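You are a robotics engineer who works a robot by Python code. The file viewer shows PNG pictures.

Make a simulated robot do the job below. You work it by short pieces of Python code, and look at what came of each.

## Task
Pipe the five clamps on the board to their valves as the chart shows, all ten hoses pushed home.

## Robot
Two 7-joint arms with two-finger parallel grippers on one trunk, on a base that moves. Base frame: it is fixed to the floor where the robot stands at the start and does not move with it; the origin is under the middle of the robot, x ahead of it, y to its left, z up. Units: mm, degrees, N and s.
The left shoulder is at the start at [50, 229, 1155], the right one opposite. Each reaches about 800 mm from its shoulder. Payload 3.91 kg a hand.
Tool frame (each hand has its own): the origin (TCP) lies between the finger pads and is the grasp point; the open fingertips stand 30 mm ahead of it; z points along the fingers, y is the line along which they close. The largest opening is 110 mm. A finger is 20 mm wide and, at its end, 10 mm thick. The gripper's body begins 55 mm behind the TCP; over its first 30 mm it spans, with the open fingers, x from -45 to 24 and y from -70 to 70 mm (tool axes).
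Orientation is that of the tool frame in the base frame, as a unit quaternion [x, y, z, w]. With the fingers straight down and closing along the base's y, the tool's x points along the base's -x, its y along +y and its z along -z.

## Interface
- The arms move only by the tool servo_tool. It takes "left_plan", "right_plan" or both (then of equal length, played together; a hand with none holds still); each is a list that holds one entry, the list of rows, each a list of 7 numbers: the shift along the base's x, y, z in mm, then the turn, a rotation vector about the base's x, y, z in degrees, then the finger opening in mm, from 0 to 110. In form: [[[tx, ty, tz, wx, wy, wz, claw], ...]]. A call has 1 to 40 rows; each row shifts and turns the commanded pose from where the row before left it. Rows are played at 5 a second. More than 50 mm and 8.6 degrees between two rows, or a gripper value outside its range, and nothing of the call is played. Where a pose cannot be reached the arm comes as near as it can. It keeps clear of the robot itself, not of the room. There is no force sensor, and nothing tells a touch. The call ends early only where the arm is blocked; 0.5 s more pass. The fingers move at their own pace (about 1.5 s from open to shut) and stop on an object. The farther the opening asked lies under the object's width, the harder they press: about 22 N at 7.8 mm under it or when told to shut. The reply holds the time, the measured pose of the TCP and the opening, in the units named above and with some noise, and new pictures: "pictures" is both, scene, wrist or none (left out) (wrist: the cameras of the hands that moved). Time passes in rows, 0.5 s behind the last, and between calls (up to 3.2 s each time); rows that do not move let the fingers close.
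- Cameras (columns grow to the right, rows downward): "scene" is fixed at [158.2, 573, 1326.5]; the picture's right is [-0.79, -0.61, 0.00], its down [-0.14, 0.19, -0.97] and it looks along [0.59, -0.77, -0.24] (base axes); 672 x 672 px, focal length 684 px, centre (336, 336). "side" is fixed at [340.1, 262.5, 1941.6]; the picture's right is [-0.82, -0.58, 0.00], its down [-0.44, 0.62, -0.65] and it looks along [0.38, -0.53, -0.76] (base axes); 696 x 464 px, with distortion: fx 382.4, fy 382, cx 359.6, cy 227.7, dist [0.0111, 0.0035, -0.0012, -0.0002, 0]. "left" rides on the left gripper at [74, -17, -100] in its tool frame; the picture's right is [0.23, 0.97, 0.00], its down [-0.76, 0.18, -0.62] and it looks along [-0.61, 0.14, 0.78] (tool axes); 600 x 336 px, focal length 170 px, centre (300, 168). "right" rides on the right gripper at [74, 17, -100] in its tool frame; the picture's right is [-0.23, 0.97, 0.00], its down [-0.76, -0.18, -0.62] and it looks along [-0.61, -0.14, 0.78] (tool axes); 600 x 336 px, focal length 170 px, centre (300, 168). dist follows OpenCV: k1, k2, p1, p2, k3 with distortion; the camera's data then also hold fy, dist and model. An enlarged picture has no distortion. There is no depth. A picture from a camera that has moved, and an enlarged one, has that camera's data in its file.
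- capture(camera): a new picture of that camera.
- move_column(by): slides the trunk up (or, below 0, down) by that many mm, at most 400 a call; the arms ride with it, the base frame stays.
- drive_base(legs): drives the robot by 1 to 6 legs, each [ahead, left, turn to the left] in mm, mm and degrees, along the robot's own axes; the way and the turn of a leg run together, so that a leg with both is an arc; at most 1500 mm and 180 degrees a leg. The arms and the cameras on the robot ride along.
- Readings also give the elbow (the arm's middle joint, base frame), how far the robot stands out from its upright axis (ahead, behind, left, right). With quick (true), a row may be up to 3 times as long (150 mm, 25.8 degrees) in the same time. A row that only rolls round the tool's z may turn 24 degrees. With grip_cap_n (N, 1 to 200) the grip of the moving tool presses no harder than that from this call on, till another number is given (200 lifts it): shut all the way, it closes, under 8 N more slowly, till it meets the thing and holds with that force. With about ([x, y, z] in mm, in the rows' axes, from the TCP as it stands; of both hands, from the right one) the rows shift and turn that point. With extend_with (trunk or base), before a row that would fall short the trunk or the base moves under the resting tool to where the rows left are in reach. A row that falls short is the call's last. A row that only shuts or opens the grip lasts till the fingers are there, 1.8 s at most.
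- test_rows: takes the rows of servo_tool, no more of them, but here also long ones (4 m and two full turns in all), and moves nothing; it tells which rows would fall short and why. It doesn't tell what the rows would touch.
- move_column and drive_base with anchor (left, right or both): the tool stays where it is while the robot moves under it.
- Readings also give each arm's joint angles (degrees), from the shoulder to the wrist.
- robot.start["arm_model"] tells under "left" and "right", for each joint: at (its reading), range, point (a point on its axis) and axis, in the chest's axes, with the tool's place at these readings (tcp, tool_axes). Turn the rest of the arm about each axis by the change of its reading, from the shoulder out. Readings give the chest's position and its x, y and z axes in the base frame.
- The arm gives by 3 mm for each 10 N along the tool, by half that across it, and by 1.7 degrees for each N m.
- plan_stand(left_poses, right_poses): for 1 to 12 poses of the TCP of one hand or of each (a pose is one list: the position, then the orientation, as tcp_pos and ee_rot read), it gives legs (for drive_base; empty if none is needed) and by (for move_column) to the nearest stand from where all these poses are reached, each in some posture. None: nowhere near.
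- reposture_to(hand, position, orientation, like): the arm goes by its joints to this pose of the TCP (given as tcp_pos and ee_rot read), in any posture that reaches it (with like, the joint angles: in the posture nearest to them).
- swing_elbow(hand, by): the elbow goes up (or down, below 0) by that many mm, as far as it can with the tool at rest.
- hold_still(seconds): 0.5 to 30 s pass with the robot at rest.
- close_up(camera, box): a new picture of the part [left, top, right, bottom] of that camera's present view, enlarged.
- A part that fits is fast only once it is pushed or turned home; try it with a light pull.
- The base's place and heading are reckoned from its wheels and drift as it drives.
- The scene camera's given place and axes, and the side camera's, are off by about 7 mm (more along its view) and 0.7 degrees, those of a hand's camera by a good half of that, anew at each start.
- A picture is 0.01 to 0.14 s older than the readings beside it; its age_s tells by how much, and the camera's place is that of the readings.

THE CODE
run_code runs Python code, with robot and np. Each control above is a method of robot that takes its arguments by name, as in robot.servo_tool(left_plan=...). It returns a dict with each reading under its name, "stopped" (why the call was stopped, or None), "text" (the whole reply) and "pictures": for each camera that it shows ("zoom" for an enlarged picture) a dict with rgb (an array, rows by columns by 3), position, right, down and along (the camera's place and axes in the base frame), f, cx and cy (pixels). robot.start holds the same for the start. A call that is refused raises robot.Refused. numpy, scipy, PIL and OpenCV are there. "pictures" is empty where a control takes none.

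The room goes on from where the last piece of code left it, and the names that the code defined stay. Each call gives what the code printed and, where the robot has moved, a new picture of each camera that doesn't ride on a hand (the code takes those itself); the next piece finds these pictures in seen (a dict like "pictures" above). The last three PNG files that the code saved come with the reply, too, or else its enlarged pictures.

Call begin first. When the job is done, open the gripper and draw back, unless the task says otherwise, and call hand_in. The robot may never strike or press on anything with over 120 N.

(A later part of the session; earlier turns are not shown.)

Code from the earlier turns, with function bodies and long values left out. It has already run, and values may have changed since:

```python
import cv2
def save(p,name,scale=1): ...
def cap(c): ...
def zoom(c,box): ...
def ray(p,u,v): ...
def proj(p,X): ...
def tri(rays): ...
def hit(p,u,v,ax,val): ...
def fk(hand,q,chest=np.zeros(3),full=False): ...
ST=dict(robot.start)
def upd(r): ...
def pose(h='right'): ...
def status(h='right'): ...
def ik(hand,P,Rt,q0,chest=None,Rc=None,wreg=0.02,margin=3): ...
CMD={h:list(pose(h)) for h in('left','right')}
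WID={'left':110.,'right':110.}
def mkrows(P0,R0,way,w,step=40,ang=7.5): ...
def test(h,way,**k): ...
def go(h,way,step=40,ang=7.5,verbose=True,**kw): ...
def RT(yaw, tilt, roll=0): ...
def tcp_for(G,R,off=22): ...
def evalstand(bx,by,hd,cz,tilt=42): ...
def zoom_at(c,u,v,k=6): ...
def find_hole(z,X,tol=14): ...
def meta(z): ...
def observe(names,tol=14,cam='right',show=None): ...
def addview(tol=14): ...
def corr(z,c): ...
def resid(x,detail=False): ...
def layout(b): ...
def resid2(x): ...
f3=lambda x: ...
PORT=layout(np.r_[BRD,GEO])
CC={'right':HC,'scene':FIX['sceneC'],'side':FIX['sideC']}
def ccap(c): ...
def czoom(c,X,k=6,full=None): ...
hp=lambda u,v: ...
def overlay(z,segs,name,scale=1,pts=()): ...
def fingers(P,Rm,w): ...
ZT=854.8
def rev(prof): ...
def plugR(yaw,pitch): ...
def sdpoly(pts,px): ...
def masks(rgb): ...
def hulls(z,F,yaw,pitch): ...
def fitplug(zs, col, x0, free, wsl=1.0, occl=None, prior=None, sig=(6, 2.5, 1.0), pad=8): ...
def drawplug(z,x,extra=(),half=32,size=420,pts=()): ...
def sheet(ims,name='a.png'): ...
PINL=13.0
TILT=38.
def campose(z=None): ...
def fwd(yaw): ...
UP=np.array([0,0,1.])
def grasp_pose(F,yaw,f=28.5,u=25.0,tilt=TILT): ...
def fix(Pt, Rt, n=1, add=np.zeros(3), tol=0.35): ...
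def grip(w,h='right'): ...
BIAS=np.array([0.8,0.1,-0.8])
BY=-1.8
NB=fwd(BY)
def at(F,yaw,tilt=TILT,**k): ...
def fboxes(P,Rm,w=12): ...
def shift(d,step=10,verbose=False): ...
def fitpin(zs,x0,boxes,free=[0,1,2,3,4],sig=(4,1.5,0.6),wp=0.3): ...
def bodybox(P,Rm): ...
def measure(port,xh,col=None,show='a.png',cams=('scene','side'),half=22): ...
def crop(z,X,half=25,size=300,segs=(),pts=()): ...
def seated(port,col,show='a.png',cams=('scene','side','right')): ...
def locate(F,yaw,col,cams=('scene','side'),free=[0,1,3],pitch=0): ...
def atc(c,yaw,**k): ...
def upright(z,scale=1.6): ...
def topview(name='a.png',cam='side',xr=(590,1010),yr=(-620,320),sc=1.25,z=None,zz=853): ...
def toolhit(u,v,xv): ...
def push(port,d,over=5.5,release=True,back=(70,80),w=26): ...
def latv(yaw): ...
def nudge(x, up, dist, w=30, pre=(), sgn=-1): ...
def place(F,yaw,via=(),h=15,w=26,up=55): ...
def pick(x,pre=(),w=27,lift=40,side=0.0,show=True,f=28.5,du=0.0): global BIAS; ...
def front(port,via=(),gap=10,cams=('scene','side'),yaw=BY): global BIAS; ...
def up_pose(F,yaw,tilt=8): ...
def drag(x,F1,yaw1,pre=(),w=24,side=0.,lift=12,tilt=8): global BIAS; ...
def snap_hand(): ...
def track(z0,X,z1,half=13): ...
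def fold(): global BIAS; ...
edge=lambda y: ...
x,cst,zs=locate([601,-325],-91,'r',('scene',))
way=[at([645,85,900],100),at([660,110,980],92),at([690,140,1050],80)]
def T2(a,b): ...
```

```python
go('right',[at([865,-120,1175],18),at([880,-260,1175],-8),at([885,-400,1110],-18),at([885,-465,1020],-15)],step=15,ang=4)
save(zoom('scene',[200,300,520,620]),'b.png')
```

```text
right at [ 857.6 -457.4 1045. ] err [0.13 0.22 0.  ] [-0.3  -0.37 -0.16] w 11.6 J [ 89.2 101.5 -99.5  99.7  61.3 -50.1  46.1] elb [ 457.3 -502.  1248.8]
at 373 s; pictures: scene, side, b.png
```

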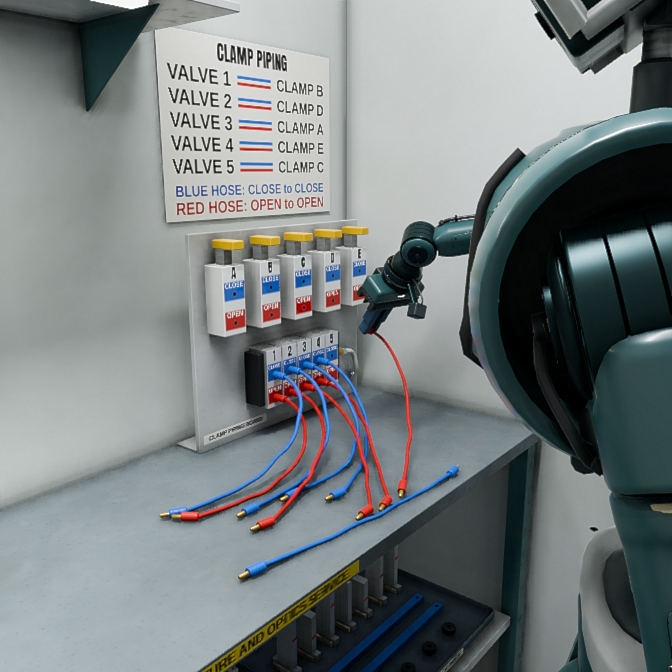

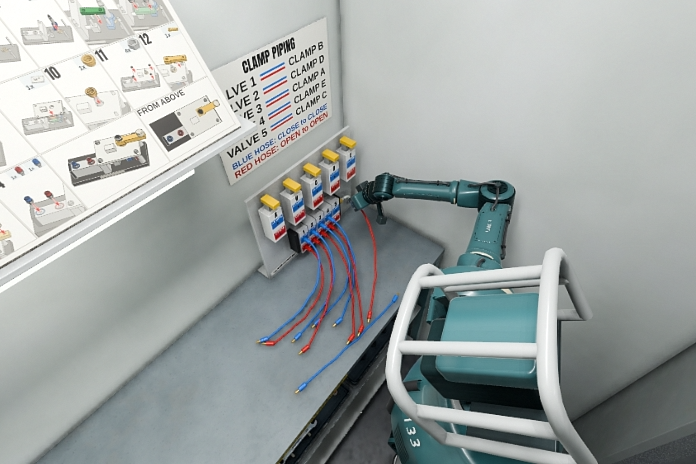

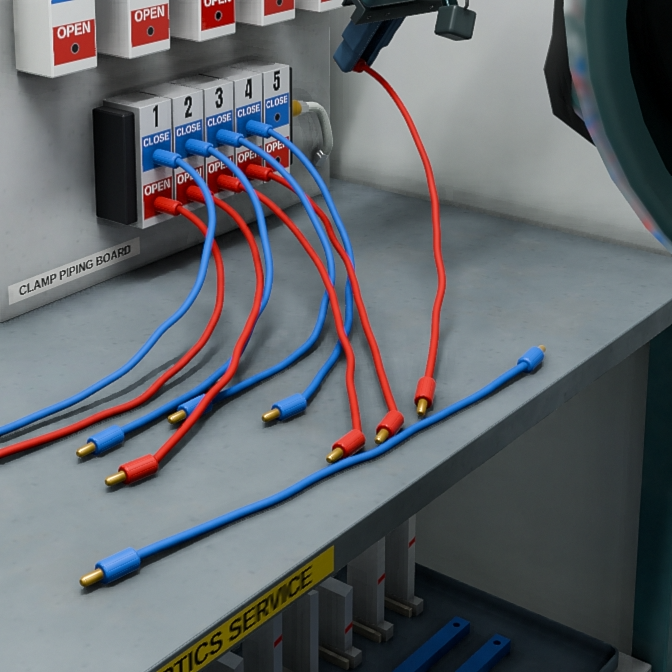

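```python
Sc=corr(seen['scene'],CC['scene']);g=hit(Sc,456,468,2,ZT);xb,cst,_=locate(g[:2],-92,'b',('scene',));print('b5',xb,cst)
def watch():
    global xb
    xb,cst,_=locate(xb[:2],xb[3],'b',('scene',));m=xb[0]-(591.3+(xb[1]+272)*0.045);print('b5',xb,round(cst),'edge margin %.1f'%m);return m
ims=[]
for F,yw in [([900,-520,975],-5),([903,-530,925],8),([903,-500,923],10),([905,-475,923],8),([908,-455,923],4)]:
    go('right',[at(F,yw)],step=10,ang=4,verbose=False)
    m=watch();ims.append(cv2.resize(zoom('scene',[320,400,480,540])['rgb'],(260,260),interpolation=cv2.INTER_AREA))
    if m<14: break
sheet(ims,'b.png')
```

```text
b5 [ 613.99 -332.46  854.8   -84.05    0.  ] 9.193492431032256
b5 [ 614.02 -332.49  854.8   -84.02    0.  ] 9 edge margin 25.4
b5 [ 614.03 -332.51  854.8   -84.01    0.  ] 9 edge margin 25.4
b5 [ 611.89 -332.27  854.8   -84.06    0.  ] 8 edge margin 23.3
b5 [ 611.09 -332.17  854.8   -84.07    0.  ] 8 edge margin 22.5
b5 [ 611.09 -332.16  854.8   -84.11    0.  ] 9 edge margin 22.5
at 385 s; pictures: scene, side, b.png
```

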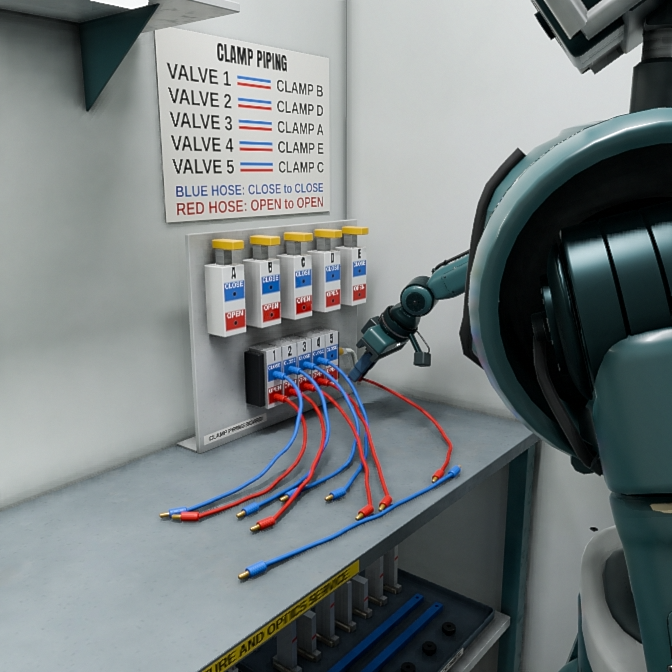

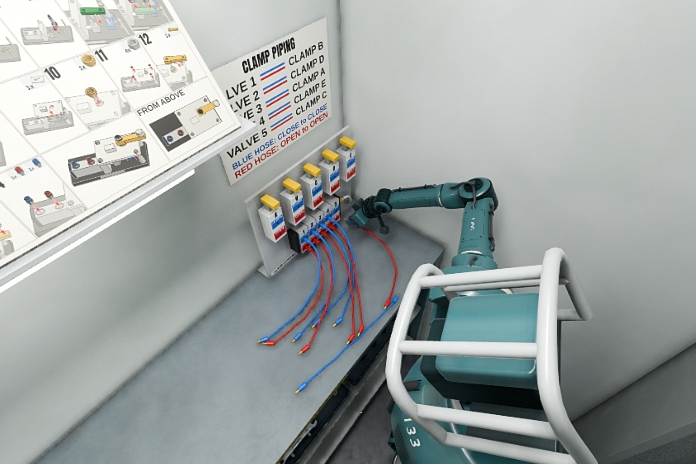

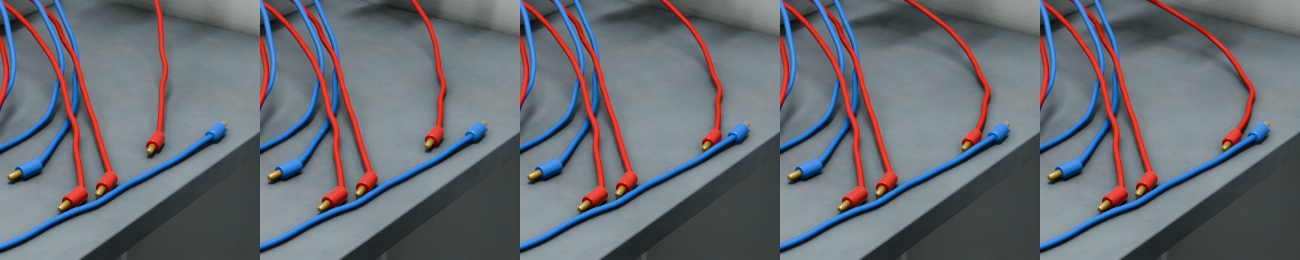

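```python
pt=PORT['5o'];F0=np.array([28.3,-0.4,-25.0])
go('right',[(pt-NB*(PINL+11)-F0,RT(BY,TILT))],step=8,ang=3);upd(robot.hold_still(seconds=0.5));watch()
x,d=measure('5o',np.r_[pt-NB*(PINL+11),BY,0])
```

```text
right at [ 886.8 -435.3  950.5] err [-0.58  0.07  2.35] [-0.32 -0.28  0.24] w 11.6 J [  81.    90.8 -109.7   86.9   66.5  -26.9   36.9] elb [ 510.7 -486.7 1239. ]
b5 [ 611.09 -332.16  854.8   -84.1     0.  ] 9 edge margin 22.5
tip gap 12.35 left 0.17 up 0.94 yaw -1.9 pitch 0.3 cost 6.0 F-TCP [ 26.95  -0.17 -24.12]
at 386 s; pictures: scene, side, a.png
```

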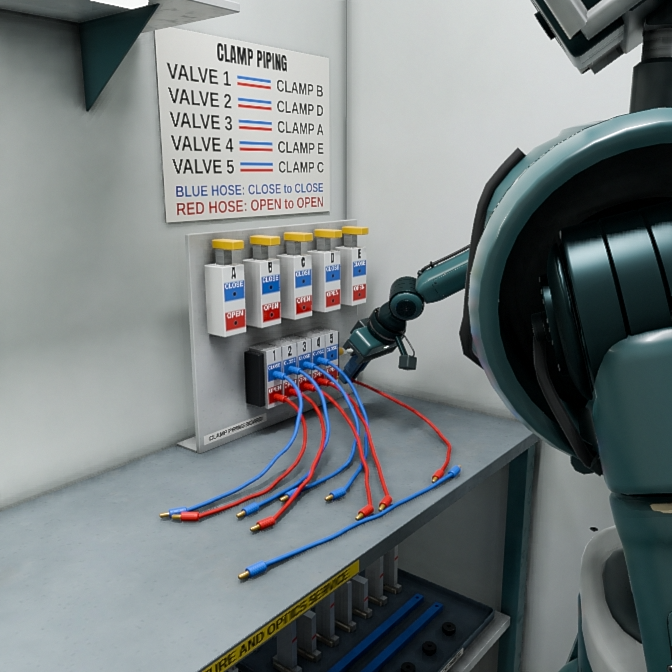

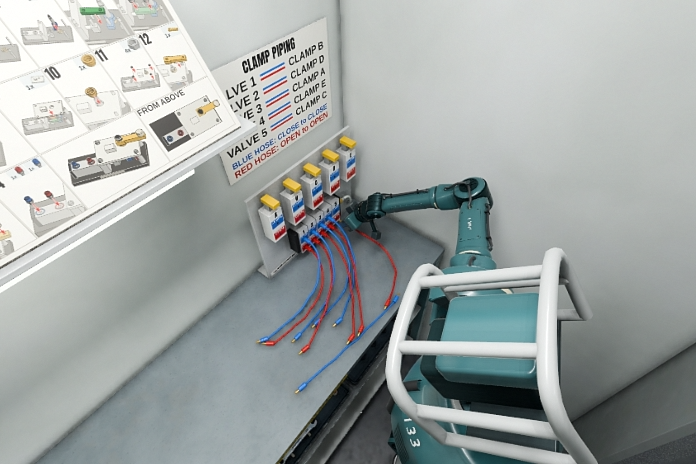

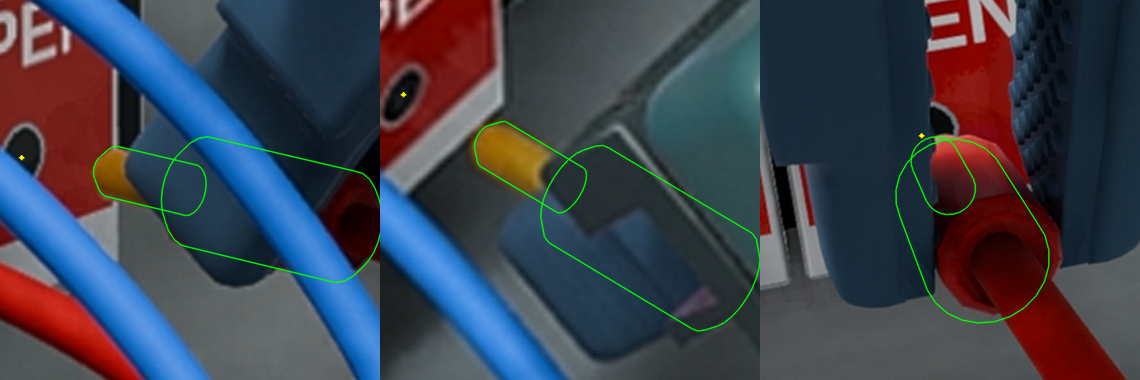

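```python
if push('5o',d):
    go('right',[([790,-440,1090],RT(0,32))],step=35);topview('a.png',xr=(560,1010),yr=(-520,240));watch()
```

```text
cmd depth 4.5 true 2.70 up 0.60 readdefl -0.8
  cmd depth 18.5 true 13.00 up 1.18 readdefl -4.5
  cmd depth 10.8 true 12.11 up 0.21 readdefl 2.9
  cmd depth 13.0 true 12.02 up 0.30 readdefl 0.7
5o home and holds
right at [ 790.5 -441.4 1091.7] err [ 0.5 -1.4  1.7] [ 0.08 -0.16  0.14] w 26.7 J [ 91.  113.  -90.2 109.6  79.6 -60.1  19.7] elb [ 397.4 -511.2 1248.4]
b5 [ 611.08 -332.15  854.8   -84.05    0.  ] 9 edge margin 22.5
at 394 s; pictures: scene, side, s.png, a.png
```

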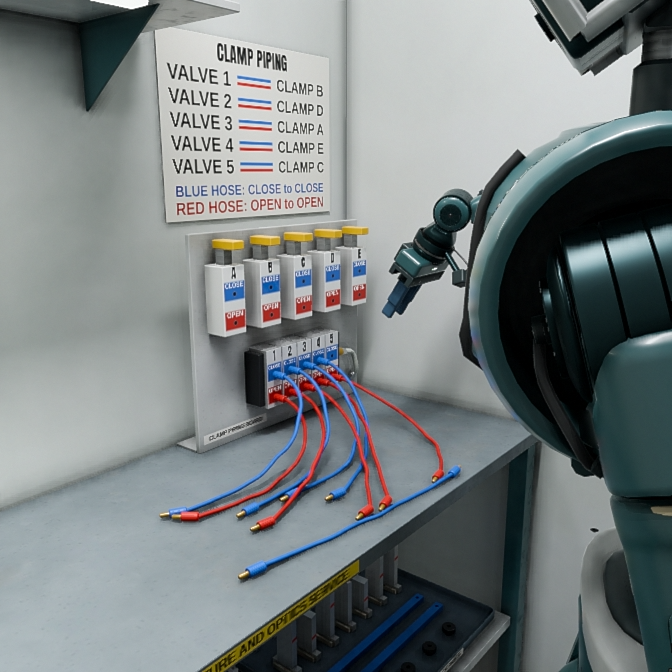

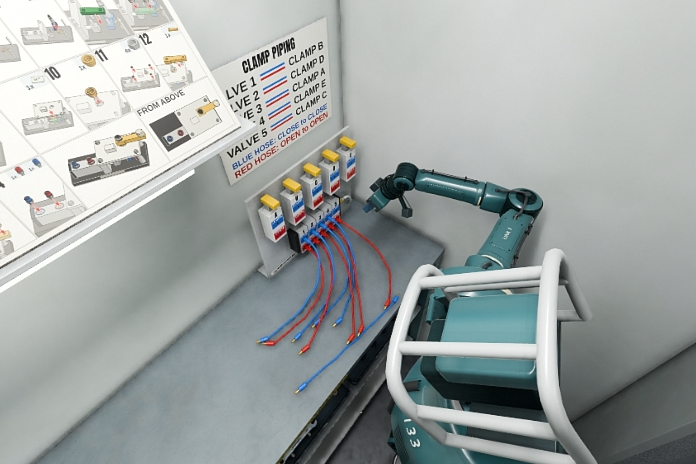

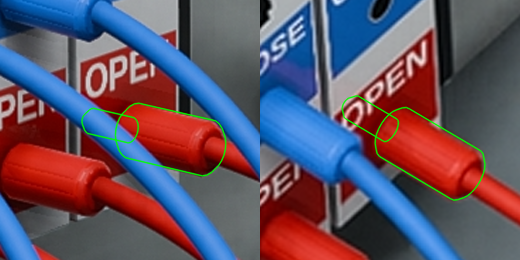

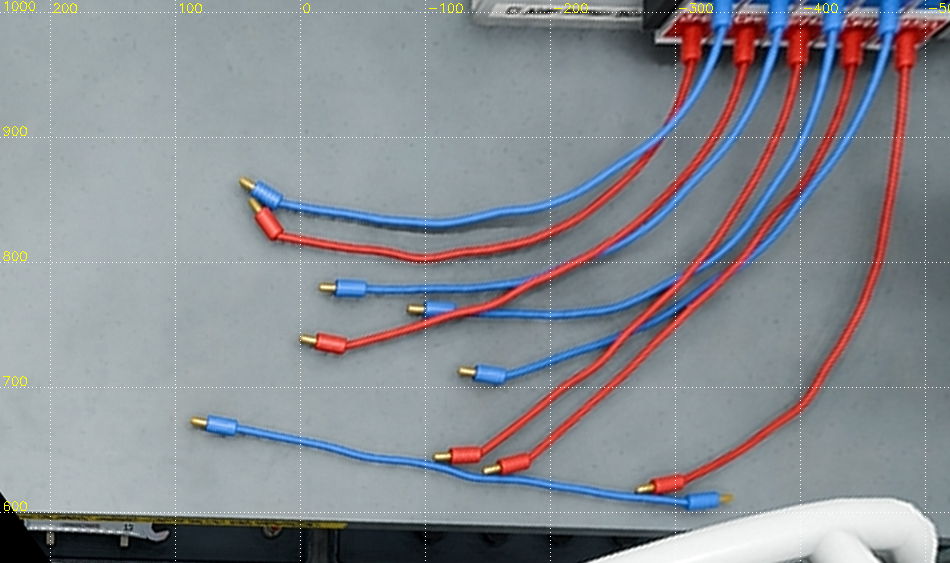

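```python
x,cst,zs=locate([671,75],82,'b');print(x,cst);assert cst<90
pick(x,pre=[([740,-150,1060],RT(45,35)),([680,0,1000],RT(78,38))],lift=30,f=28.7);fold()
go('right',[at([680,100,970],82),at([700,140,1050],76),at([755,90,1095],60),at([810,10,1120],42)],step=15,ang=4)
save(zoom('scene',[200,320,520,640]),'b.png')
```

```text
[671.84  75.07 854.8   80.24   0.  ] 48.78379399924992
right at [665.   44.4 913.8] err [-1.97 -2.39  2.  ] [ 0.02 -0.04  0.14] w 26.7 J [  69.5   51.7 -105.1  119.1   46.5  -34.    24.4] elb [ 649.6 -348.6 1172.1]
bias [ 0.24 -0.71  0.46] down err [ 0.23 -0.09  1.  ]
width 11.6
right at [ 788.1   -8.4 1145.9] err [-0.72  0.67  0.9 ] [ 0.08 -0.12  0.04] w 11.5 J [ 98.2  59.8 -90.7 121.2  70.7 -64.7  45.3] elb [ 643.9 -380.5 1273.4]
at 408 s; pictures: scene, side, p.png, b.png
```

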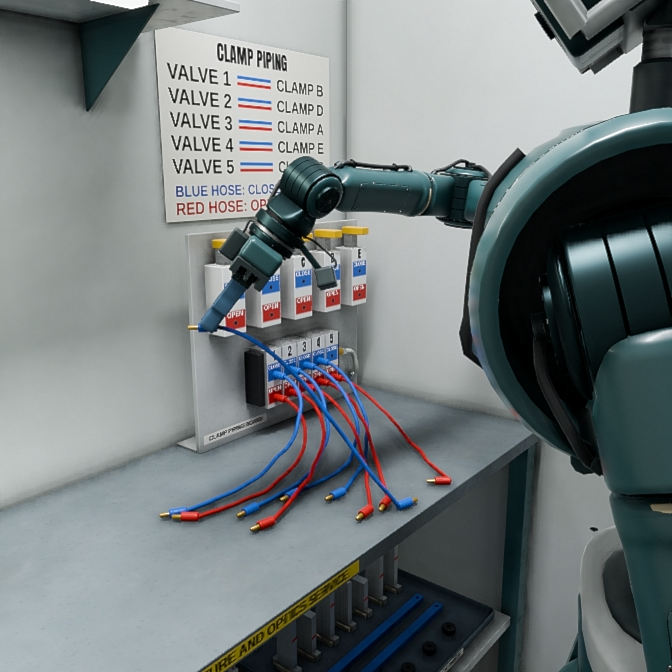

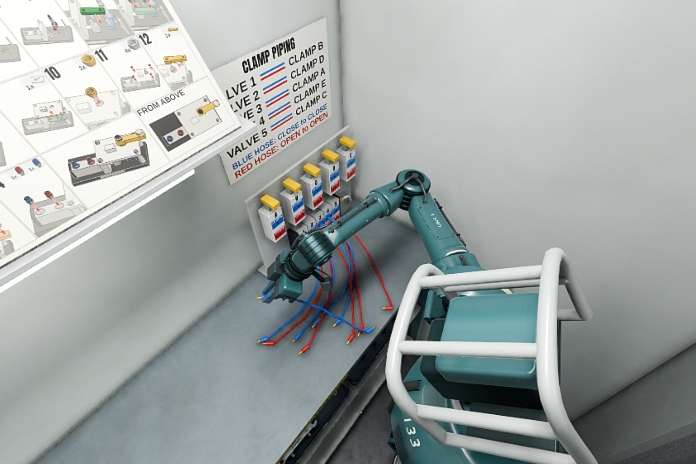

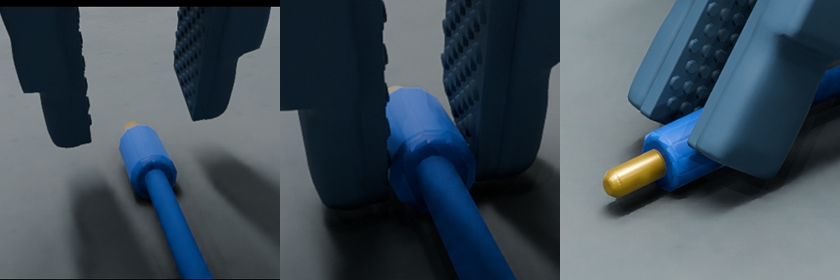

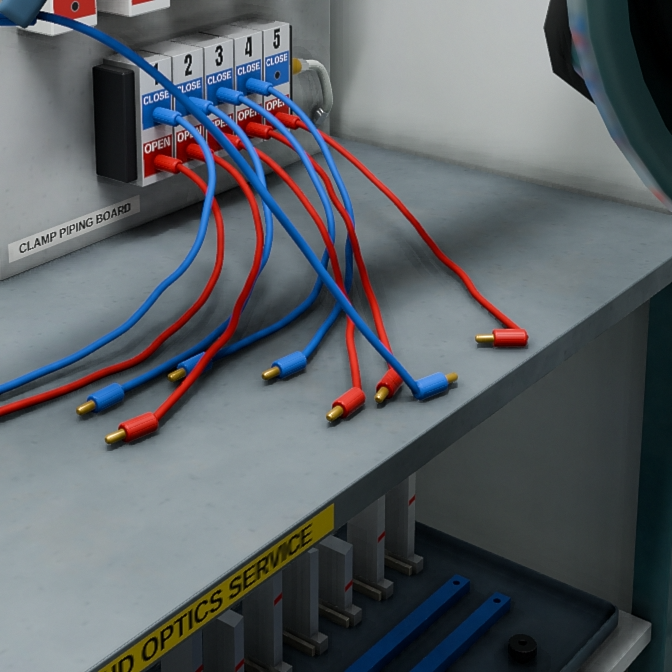

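```python
go('right',[at([865,-120,1185],18),at([880,-260,1190],-8),at([888,-400,1130],-15),at([895,-470,1040],-10),at([900,-470,980],0)],step=15,ang=4)
save(zoom('scene',[200,300,520,620]),'b.png')
pt=PORT['5c']
go('right',[(pt-NB*(PINL+11)-F0,RT(BY,TILT))],step=8,ang=3);upd(robot.hold_still(seconds=0.5))
x,d=measure('5c',np.r_[pt-NB*(PINL+11),BY,0])
```

```text
right at [ 871.4 -470.  1005.9] err [-0.1  0.   0.9] [-0.22 -0.07 -0.07] w 11.5 J [  92.    99.1 -109.8   88.7   78.8  -35.1   17.2] elb [ 470.6 -501.  1248.4]
right at [ 885.6 -435.1  992.2] err [-1.78  0.27  2.05] [-0.38 -0.17  0.09] w 11.5 J [  90.2   94.3 -110.9   90.5   69.2  -34.4   31.7] elb [ 496.5 -492.2 1249.8]
tip gap 12.76 left 0.43 up 1.68 yaw -1.9 pitch 0.1 cost 1.6 F-TCP [ 26.55   0.11 -23.35]
at 420 s; pictures: scene, side, b.png, a.png
```

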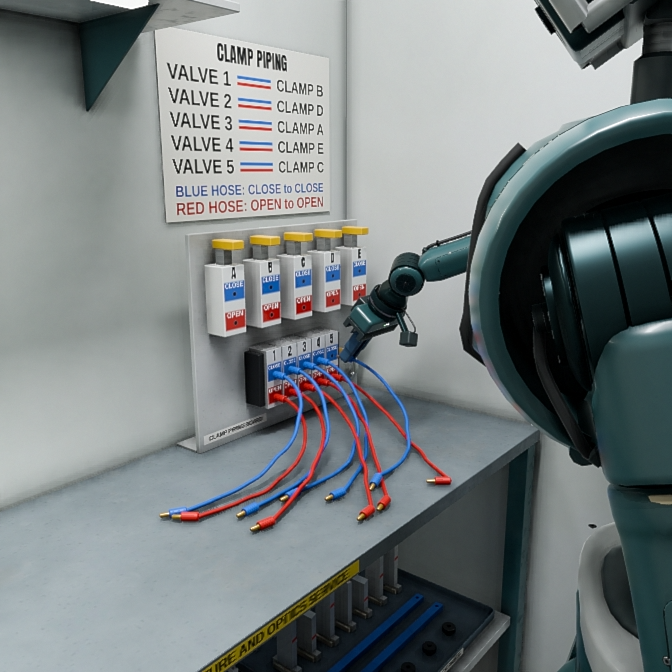

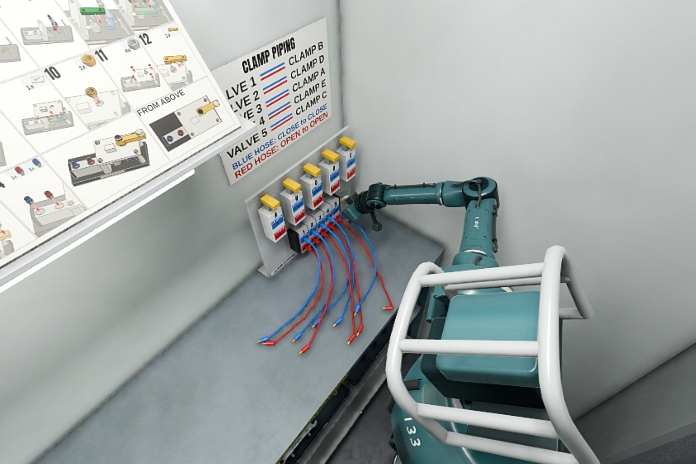

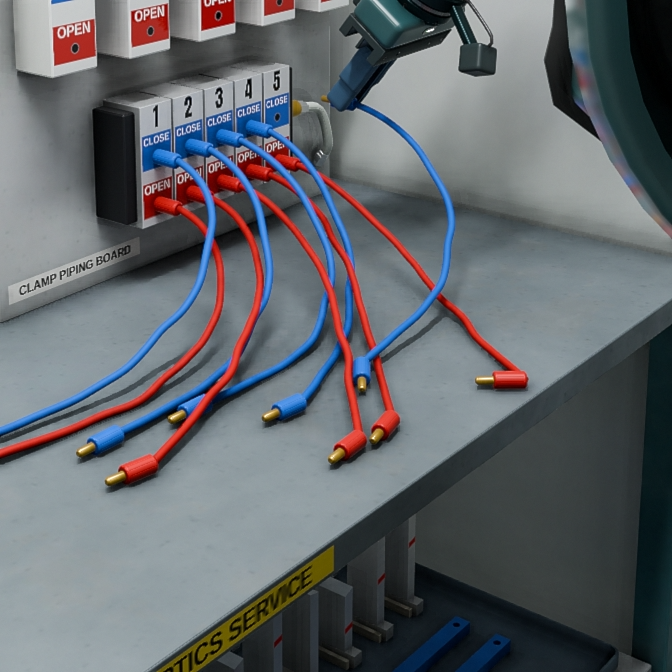

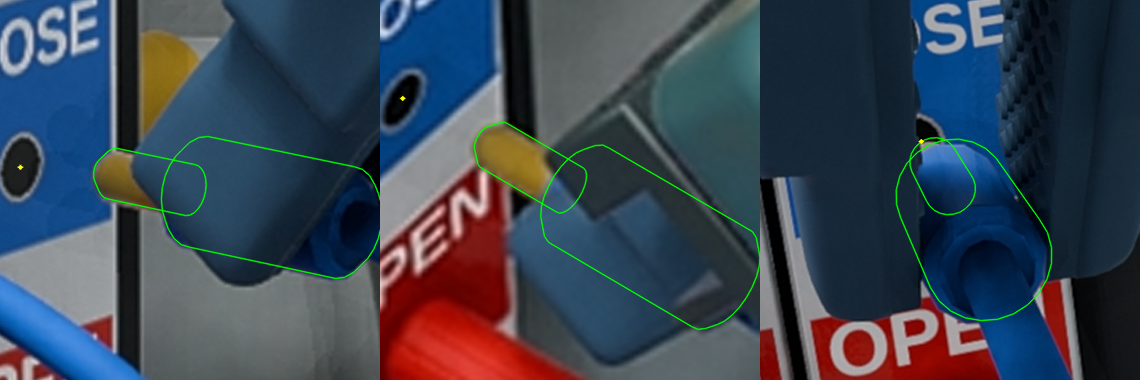

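```python
LOOK=([800,-450,1100],RT(0,32))
if push('5c',d):
    go('right',[LOOK],step=35);topview('a.png',xr=(560,1010),yr=(-520,120),sc=1.7)
```

```text
cmd depth 4.5 true 3.24 up 1.08 readdefl -1.1
  cmd depth 18.5 true 13.22 up 1.52 readdefl -7.3
  cmd depth 11.0 true 12.37 up 0.47 readdefl -0.2
  cmd depth 13.2 true 12.26 up 0.57 readdefl -2.4
5c home and holds
right at [ 799.6 -449.5 1102. ] err [-0.4  0.5  2. ] [-0.39 -0.05  0.13] w 25.5 J [ 96.3 111.5 -92.3 106.4  79.4 -63.2  17.1] elb [ 404.3 -510.2 1242.6]
at 427 s; pictures: scene, side, s.png, a.png
```

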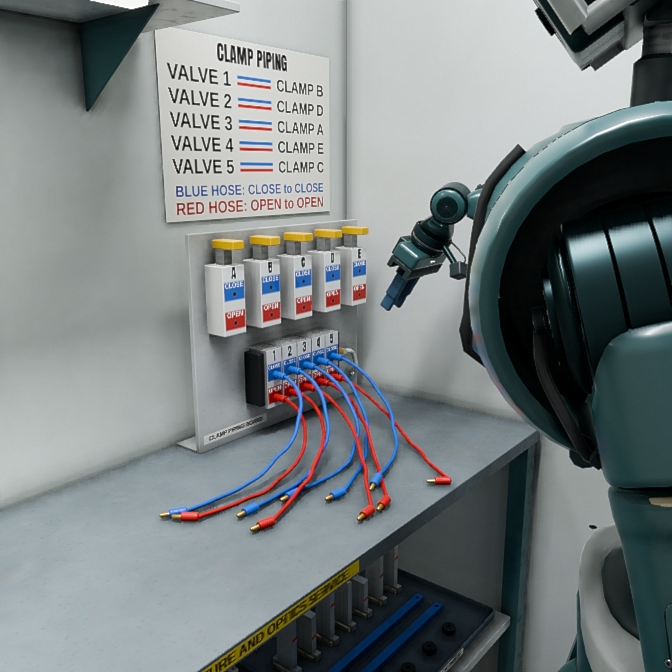

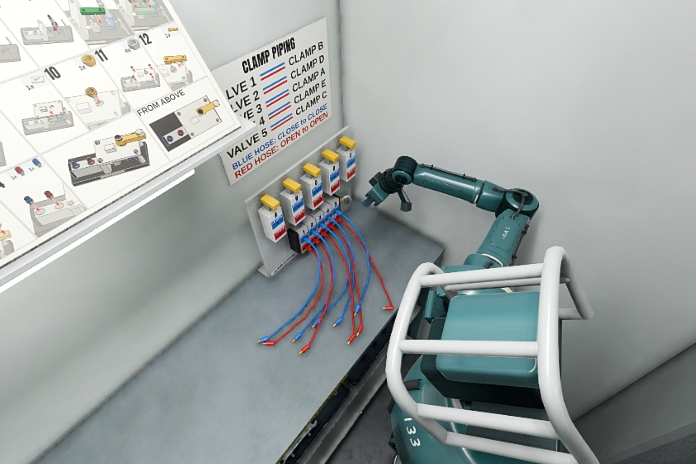

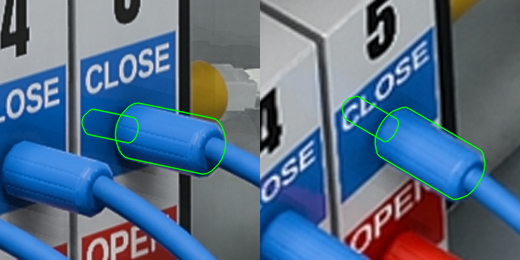

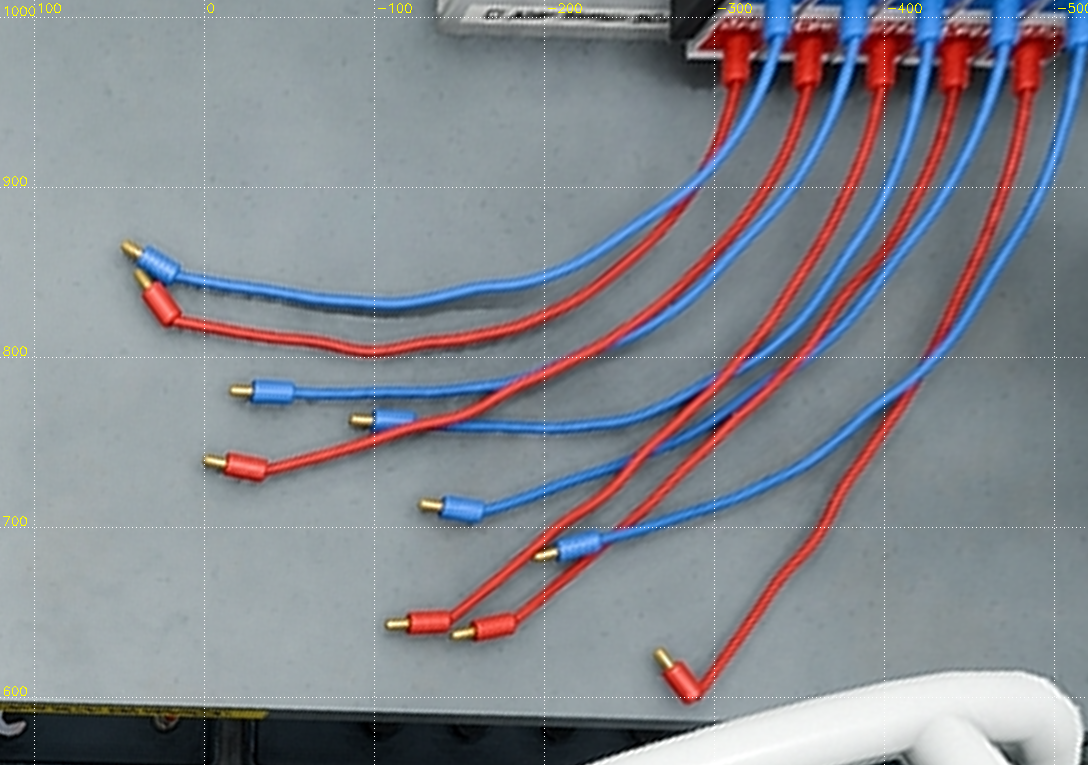

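```python
xa,ca,zs=locate([684,-207,858],103,'b',free=[0,1,2,3,4],pitch=-10);print(xa,ca)
xr,cr,zs2=locate([618,-274],38,'r');print(xr,cr)
sheet([drawplug(z,xa,size=280,half=40) for z in zs]+[drawplug(z,xr,size=280,half=40) for z in zs2],'b.png')
```

```text
[ 685.28 -206.37  855.39  104.36  -11.24] 38.23376348196808
[ 618.03 -273.43  854.8    39.77    0.  ] 58.1802189231639
at 427 s; pictures: b.png
```

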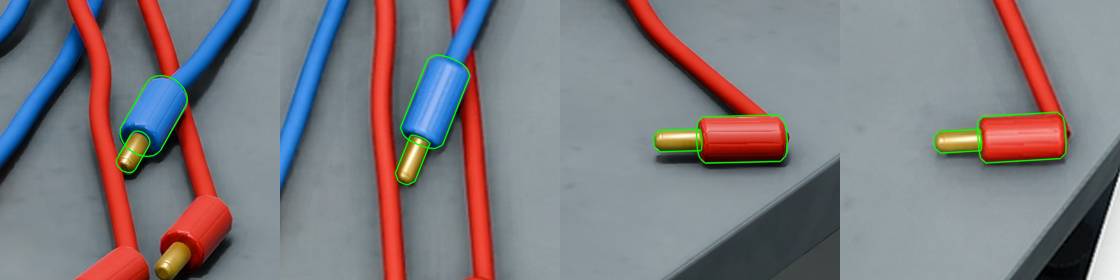

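```python
from scipy.ndimage import map_coordinates
def hosept(zs,col,C,dirv,R=16,zr=(849,885)):
    # centre of a hose on the vertical plane through C, normal to dirv
    lat=np.array([-dirv[1],dirv[0],0]);a=np.arange(-R,R,.5);zz=np.arange(zr[0],zr[1],.5)
    A,Z=np.meshgrid(a,zz);X=np.array([C[0],C[1],0])+A[...,None]*lat+Z[...,None]*UP;sc=None
    for z in zs:
        m=(masks(z['rgb'])[col]>0.5).astype(np.uint8);dt=cv2.distanceTransform(m,cv2.DIST_L2,5)/(z['f']/((X[0,0]-z['position'])@z['along']))
        uv=proj(z,X)-0.5;v=map_coordinates(dt,[uv[...,1],uv[...,0]],order=1);sc=v if sc is None else np.minimum(sc,v)+0.3*(sc+v)
    j=np.unravel_index(sc.argmax(),sc.shape);return X[j],round(float(sc.max()),1)
C=np.array([706,-278,856.]);zs=[czoom(c,C) for c in('scene','side')]
pts=[]
for s_ in(-20,0,20):
    p,sc=hosept(zs,'b',C-fwd(108)*s_,fwd(108));print(p,sc);pts.append(p)
sheet([crop(z,C,half=60,size=330,pts=pts) for z in zs],'b.png')
```

```text
[ 699.34 -259.13  857.  ] 4.8
[ 706.48 -277.85  854.5 ] 4.8
[ 711.7  -297.18  855.  ] 4.8
at 427 s; pictures: b.png
```

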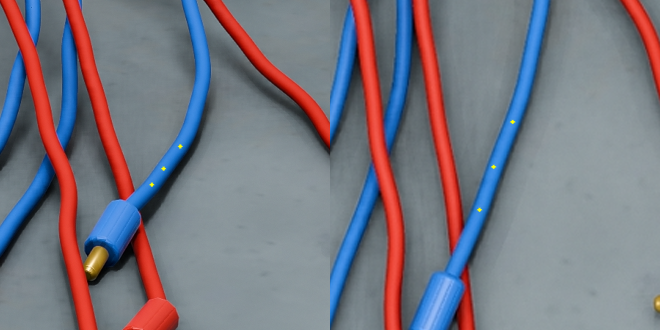

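```python
def hose_pose(G,yaw,tilt=0,zb=None):
    # finger ends zb high, hose in the middle of the finger width
    R=RT(yaw,tilt);zb=849.6 if zb is None else zb;t=np.radians(tilt)
    return np.array([G[0],G[1],zb+10*abs(np.sin(t))+30*np.cos(t)])-fwd(yaw)*26*np.sin(t)-BIAS,R
def settle(Pg,Rg,hs=(26,21,17)):
    global BIAS
    es=[]
    for hgt in hs:
        go('right',[(Pg+UP*hgt,Rg)],verbose=False);es+=[pose()[0]-CMD['right'][0],campose()[0]-CMD['right'][0]]
    BIAS=np.mean(es,0);print('bias',BIAS);fold()
Pg,Rg=hose_pose([704,-271],-71)
way=[([730,-330,1020],RT(-45,10),18),(Pg+UP*55,Rg),(Pg+UP*32,Rg,None,15)]
Pe,Re=hose_pose([652,-418],-62)
test('right',way+[(Pg,Rg),(Pe+UP*60,Re),(Pe,Re)])
go('right',way);settle(Pg,Rg)
go('right',[(Pg+UP*12,Rg),(Pg+UP*1,Rg)],step=7)
r=upd(robot.servo_tool(right_plan=[[[0,0,0,0,0,0,0.]]],grip_cap_n=12));WID['right']=0.;print(ST['right_width'])
sheet([crop(czoom('right',np.array([704,-271,855.]),k=4),np.array([704,-271,858.]),half=40,size=280)],'b.png')
assert 3<ST['right_width']<7.5
go('right',[(Pg+UP*55,Rg,None,14),(Pe+UP*55+[10,0,0],Re),(Pe+UP*15,Re,None,12),(Pe+UP*1.5,Re,None,6)],step=18)
r=upd(robot.servo_tool(right_plan=[[[0,0,0,0,0,0,22.]]],grip_cap_n=200));WID['right']=22.
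go('right',[(Pe+UP*60,Re,None,20),LOOK],step=35);topview('a.png',xr=(560,1010),yr=(-560,80),sc=1.4);
```

```text
every row is in reach
right at [ 703.9 -270.6  912.6] err [-0.1  0.4  1. ] [-0.21  0.29  0.06] w 17.3 J [  77.9   86.1 -108.   116.3   74.9  -64.   125.2] elb [ 534.9 -476.5 1241.2]
bias [-0.64 -0.39  0.77]
right at [ 703.7 -271.7  885.3] err [-0.3 -0.7  4.7] [-0.07 -0.09  0.12] w 17.0 J [  74.5   83.5 -109.5  113.2   72.7  -59.2  126.2] elb [ 543.8 -467.6 1233. ]
5.4
right at [ 651.7 -417.3  882.5] err [-0.3  0.7  1.4] [ 0.   0.  -0.1] w 5.3 J [  80.3  106.3 -118.6  109.4   78.6  -53.5   88.8] elb [ 430.1 -510.7 1257.5]
right at [ 799.2 -448.9 1100.6] err [-0.8  1.1  0.6] [-0.25 -0.16  0.05] w 21.7 J [ 88.8 111.6 -87.6 106.8  81.  -60.2  18. ] elb [ 403.5 -509.3 1256.6]
at 443 s; pictures: scene, side, b.png, a.png
```

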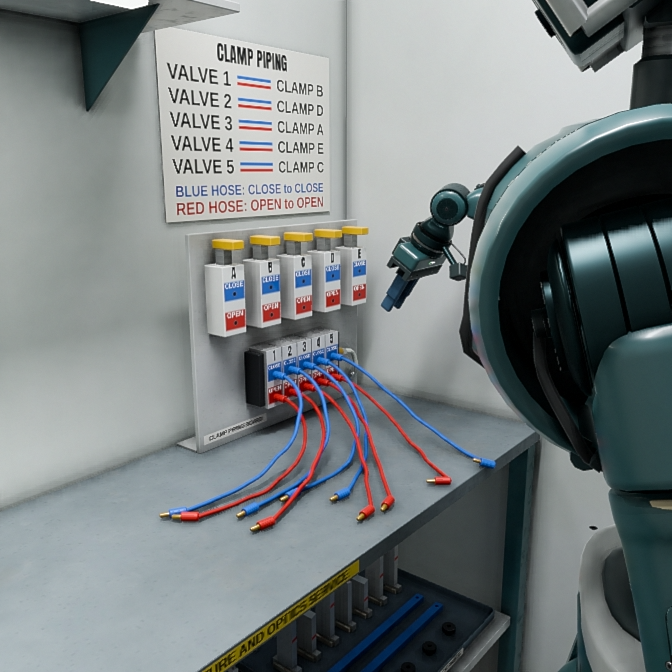

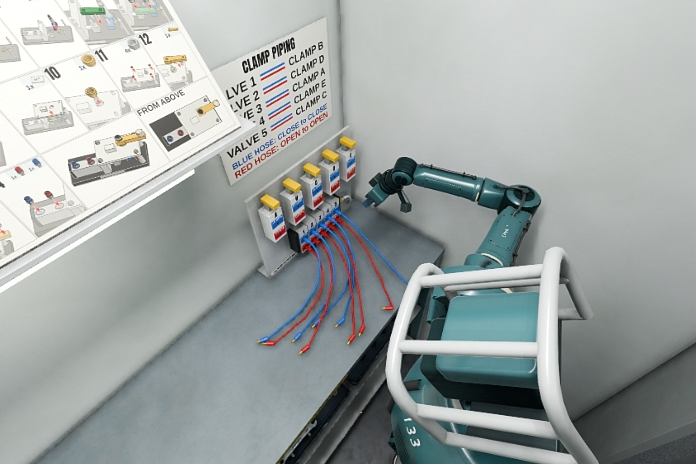

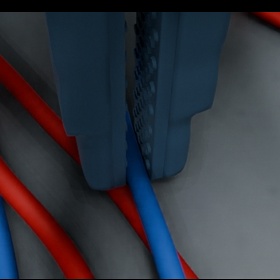

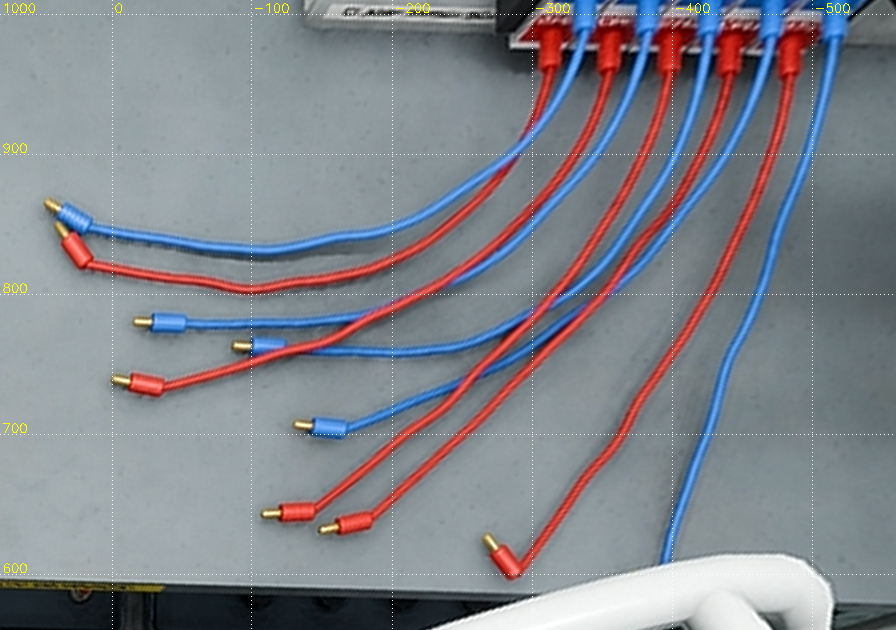

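```python
Sc=corr(seen['scene'],CC['scene']);g=hit(Sc,482,461,2,ZT);g2=hit(Sc,494,465,2,ZT);print(g,g2)
go('right',[([640,-390,1010],RT(-10,-12))])
zs=[czoom('scene',g),czoom('right',g,k=3)]
sheet([crop(z,g,half=60,size=420) for z in zs],'b.png')
```

```text
[ 593.21 -384.37  854.8 ] [ 570.98 -381.45  854.8 ]
right at [ 640.  -390.6 1010.2] err [ 0.  -0.6  0.2] [ 0.12 -0.03  0.18] w 21.7 J [ 79.3 110.9 -93.6 116.8  94.4 -85.8  35.4] elb [ 406.4 -508.4 1268.4]
at 445 s; pictures: scene, side, b.png
```

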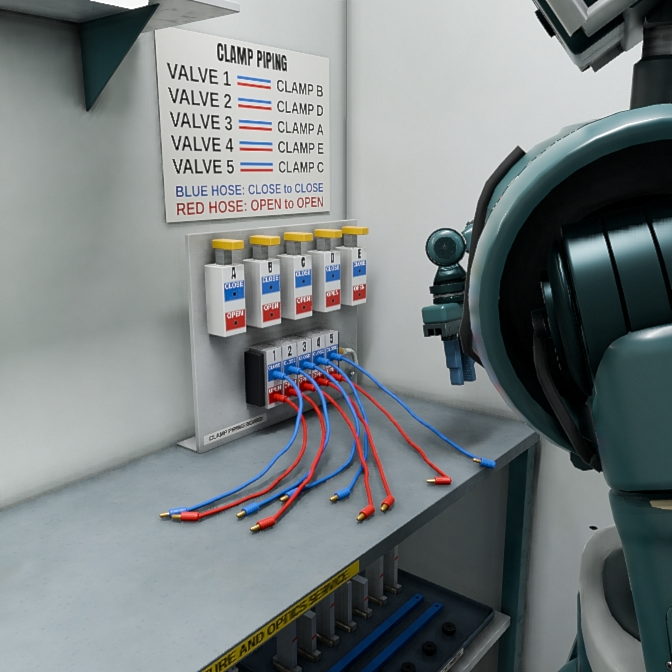

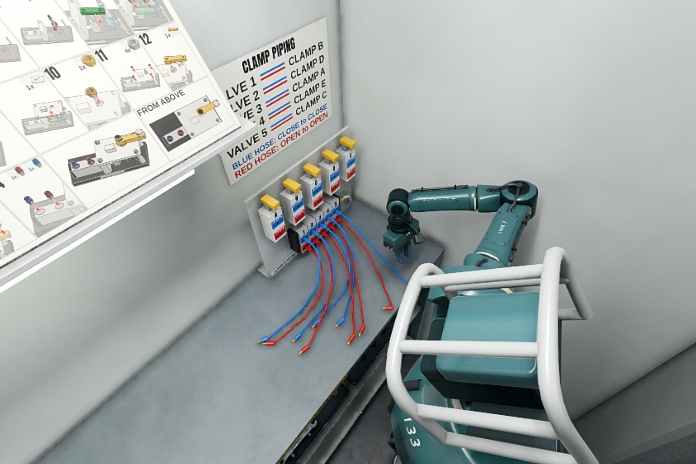

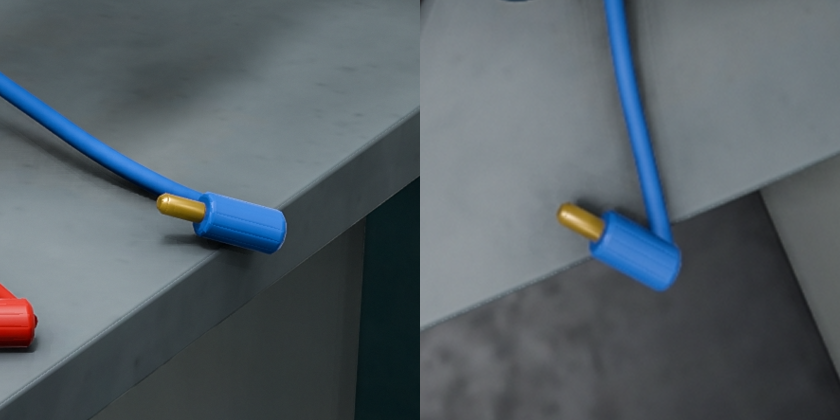

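```python
def swivel(x,F1,yaw1,flip=0,pre=(),w=24,ahead=-1.0,lift=4,tilt=0,side=0.,zb=849.8,via=(),after=None):
    # upright grip centred 'ahead' mm before the sleeve front; put the sleeve front at F1, heading yaw1
    G=np.array([x[0],x[1],0])+fwd(x[3])*ahead+latv(x[3])*side;G1=np.array([F1[0],F1[1],0])+fwd(yaw1)*ahead
    Pg,Rg=hose_pose(G,x[3]+flip,tilt,zb);Pe,Re=hose_pose(G1,yaw1+flip,tilt)
    way=list(pre)+[(Pg+UP*55,Rg,w),(Pg+UP*32,Rg,None,18)]
    if pre: way[0]=(way[0][0],way[0][1],w)
    r=robot.test_rows(right_plan=[mkrows(*CMD['right'],way+[(Pg,Rg),(Pe,Re),(Pe+UP*60,Re)],w,60,12)[0][:40]]);assert 'every row' in r['text'],r['text']
    assert go('right',way);settle(Pg,Rg)
    go('right',[(Pg+UP*12,Rg),(Pg,Rg)],step=7,verbose=False);print('down err',pose()[0]-Pg)
    wd=grip(0);print('width',wd);assert 10<wd<13.5
    go('right',[(Pg+UP*lift,Rg,None,8)]+list(via)+[(Pe+UP*lift,Re),(Pe+UP*0.6,Re,None,6)],step=12,ang=6)
    go('right',[(Pe+UP*0.6,Re,w_) for w_ in(14,14,14,17,17,20,w,w)],verbose=False)
    go('right',[(Pe+UP*60,Re)],step=20,verbose=False)
xr,cr,zs2=locate(xr[:2],xr[3],'r',('scene','side'));print(xr,cr)
swivel(xr,[622,-248],100,pre=[([630,-300,990],RT(25,0))])
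go('right',[([720,-400,1080],RT(30,20)),LOOK],step=35);topview('a.png',xr=(560,800),yr=(-460,0),sc=1.8);
```

```text
[ 618.03 -273.44  854.8    39.75    0.  ] 57.95717049700343
right at [ 617.1 -272.6  911.6] err [-0.17  1.48 -0.2 ] [-0.22 -0.08  0.23] w 24.0 J [  70.    96.  -108.4  132.3   63.3  -61.3   23.6] elb [ 486.2 -495.8 1252.2]
bias [-0.32  1.31 -0.03]
down err [ 0.93 -0.72  1.4 ]
width 11.7
right at [ 621.6 -249.4  880.9] err [-0.57 -0.42  0.7 ] [ 0.09 -0.07  0.14] w 11.6 J [  63.8   87.7 -107.   128.8   58.8  -58.5  -29.4] elb [ 525.  -481.6 1236.7]
right at [ 799.5 -450.7 1101. ] err [-0.5 -0.7  1. ] [-0.2  0.2  0.3] w 24.1 J [ 81.6 111.7 -83.2 106.1  83.3 -57.6  17.7] elb [ 400.8 -507.8 1273.1]
at 459 s; pictures: scene, side, a.png
```

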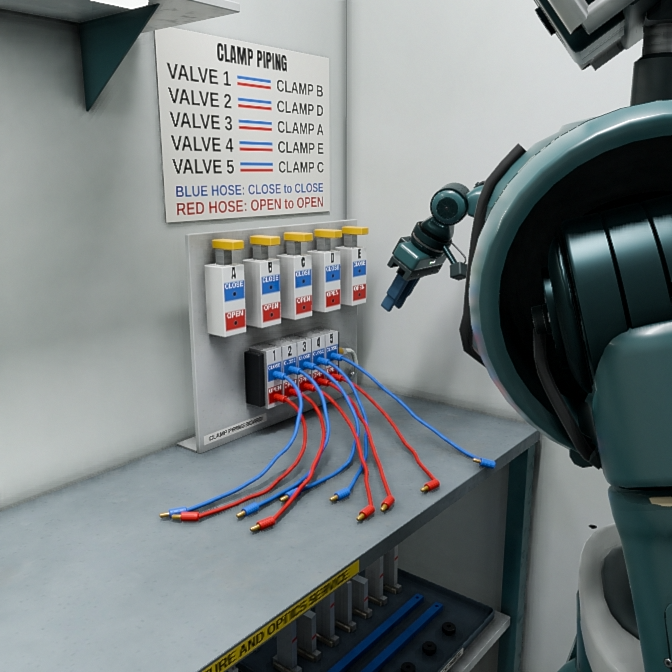

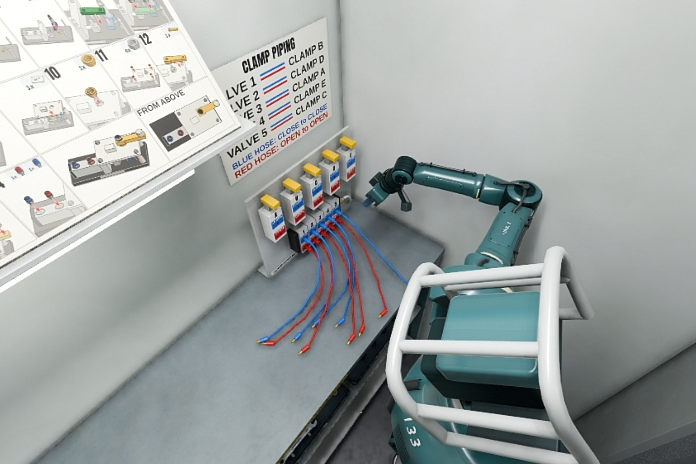

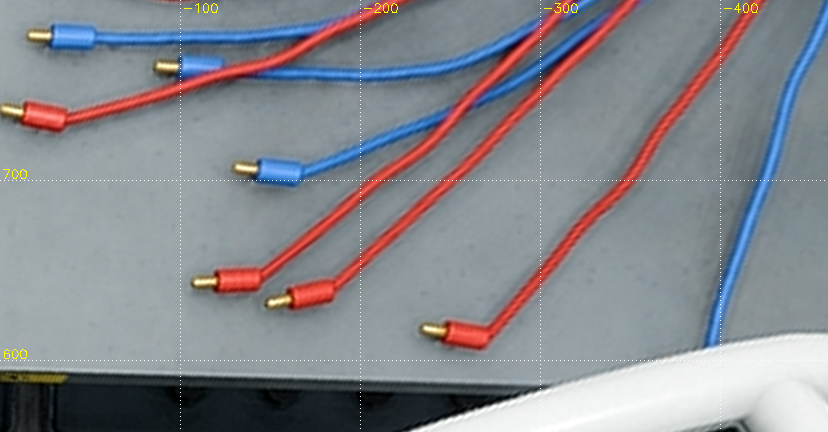

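```python
x,cst,zs=locate([616,-248],81,'r');print(x,cst);assert cst<100
pre=[([700,-350,1020],RT(45,35))]
test('right',pre+[at(x[:3]+UP*55,x[3]),at(x[:3],x[3]),at([640,-240,930],75),at([740,-210,1000],45),at([830,-250,1060],15),at([885,-357,1073],-2)])
pick(x,pre=pre,lift=30,f=28.7,w=24);fold()
go('right',[at([640,-240,930],75),at([740,-215,1000],45)],step=20,ang=5)
```

```text
[ 615.97 -245.71  854.8    80.68    0.  ] 43.45268231040261
every row is in reach
right at [ 610.9 -273.7  911.4] err [-0.43  0.34 -0.4 ] [ 0.28 -0.06 -0.05] w 24.1 J [  90.4  115.1 -131.8  120.6  113.5  -37.3  -81.3] elb [ 380.6 -510.5 1238. ]
bias [-0.34 -0.5  -0.62] down err [ 1.77  0.24 -0.8 ]
width 12.0
right at [ 719.7 -236.9 1025.6] err [-0.15 -1.75  0.6 ] [-0.19 -0.48 -0.23] w 11.8 J [ 64.2 108.2 -87.5 132.3  77.8 -30.2   3.5] elb [ 429.5 -507.4 1287.6]
at 470 s; pictures: scene, side, p.png
```

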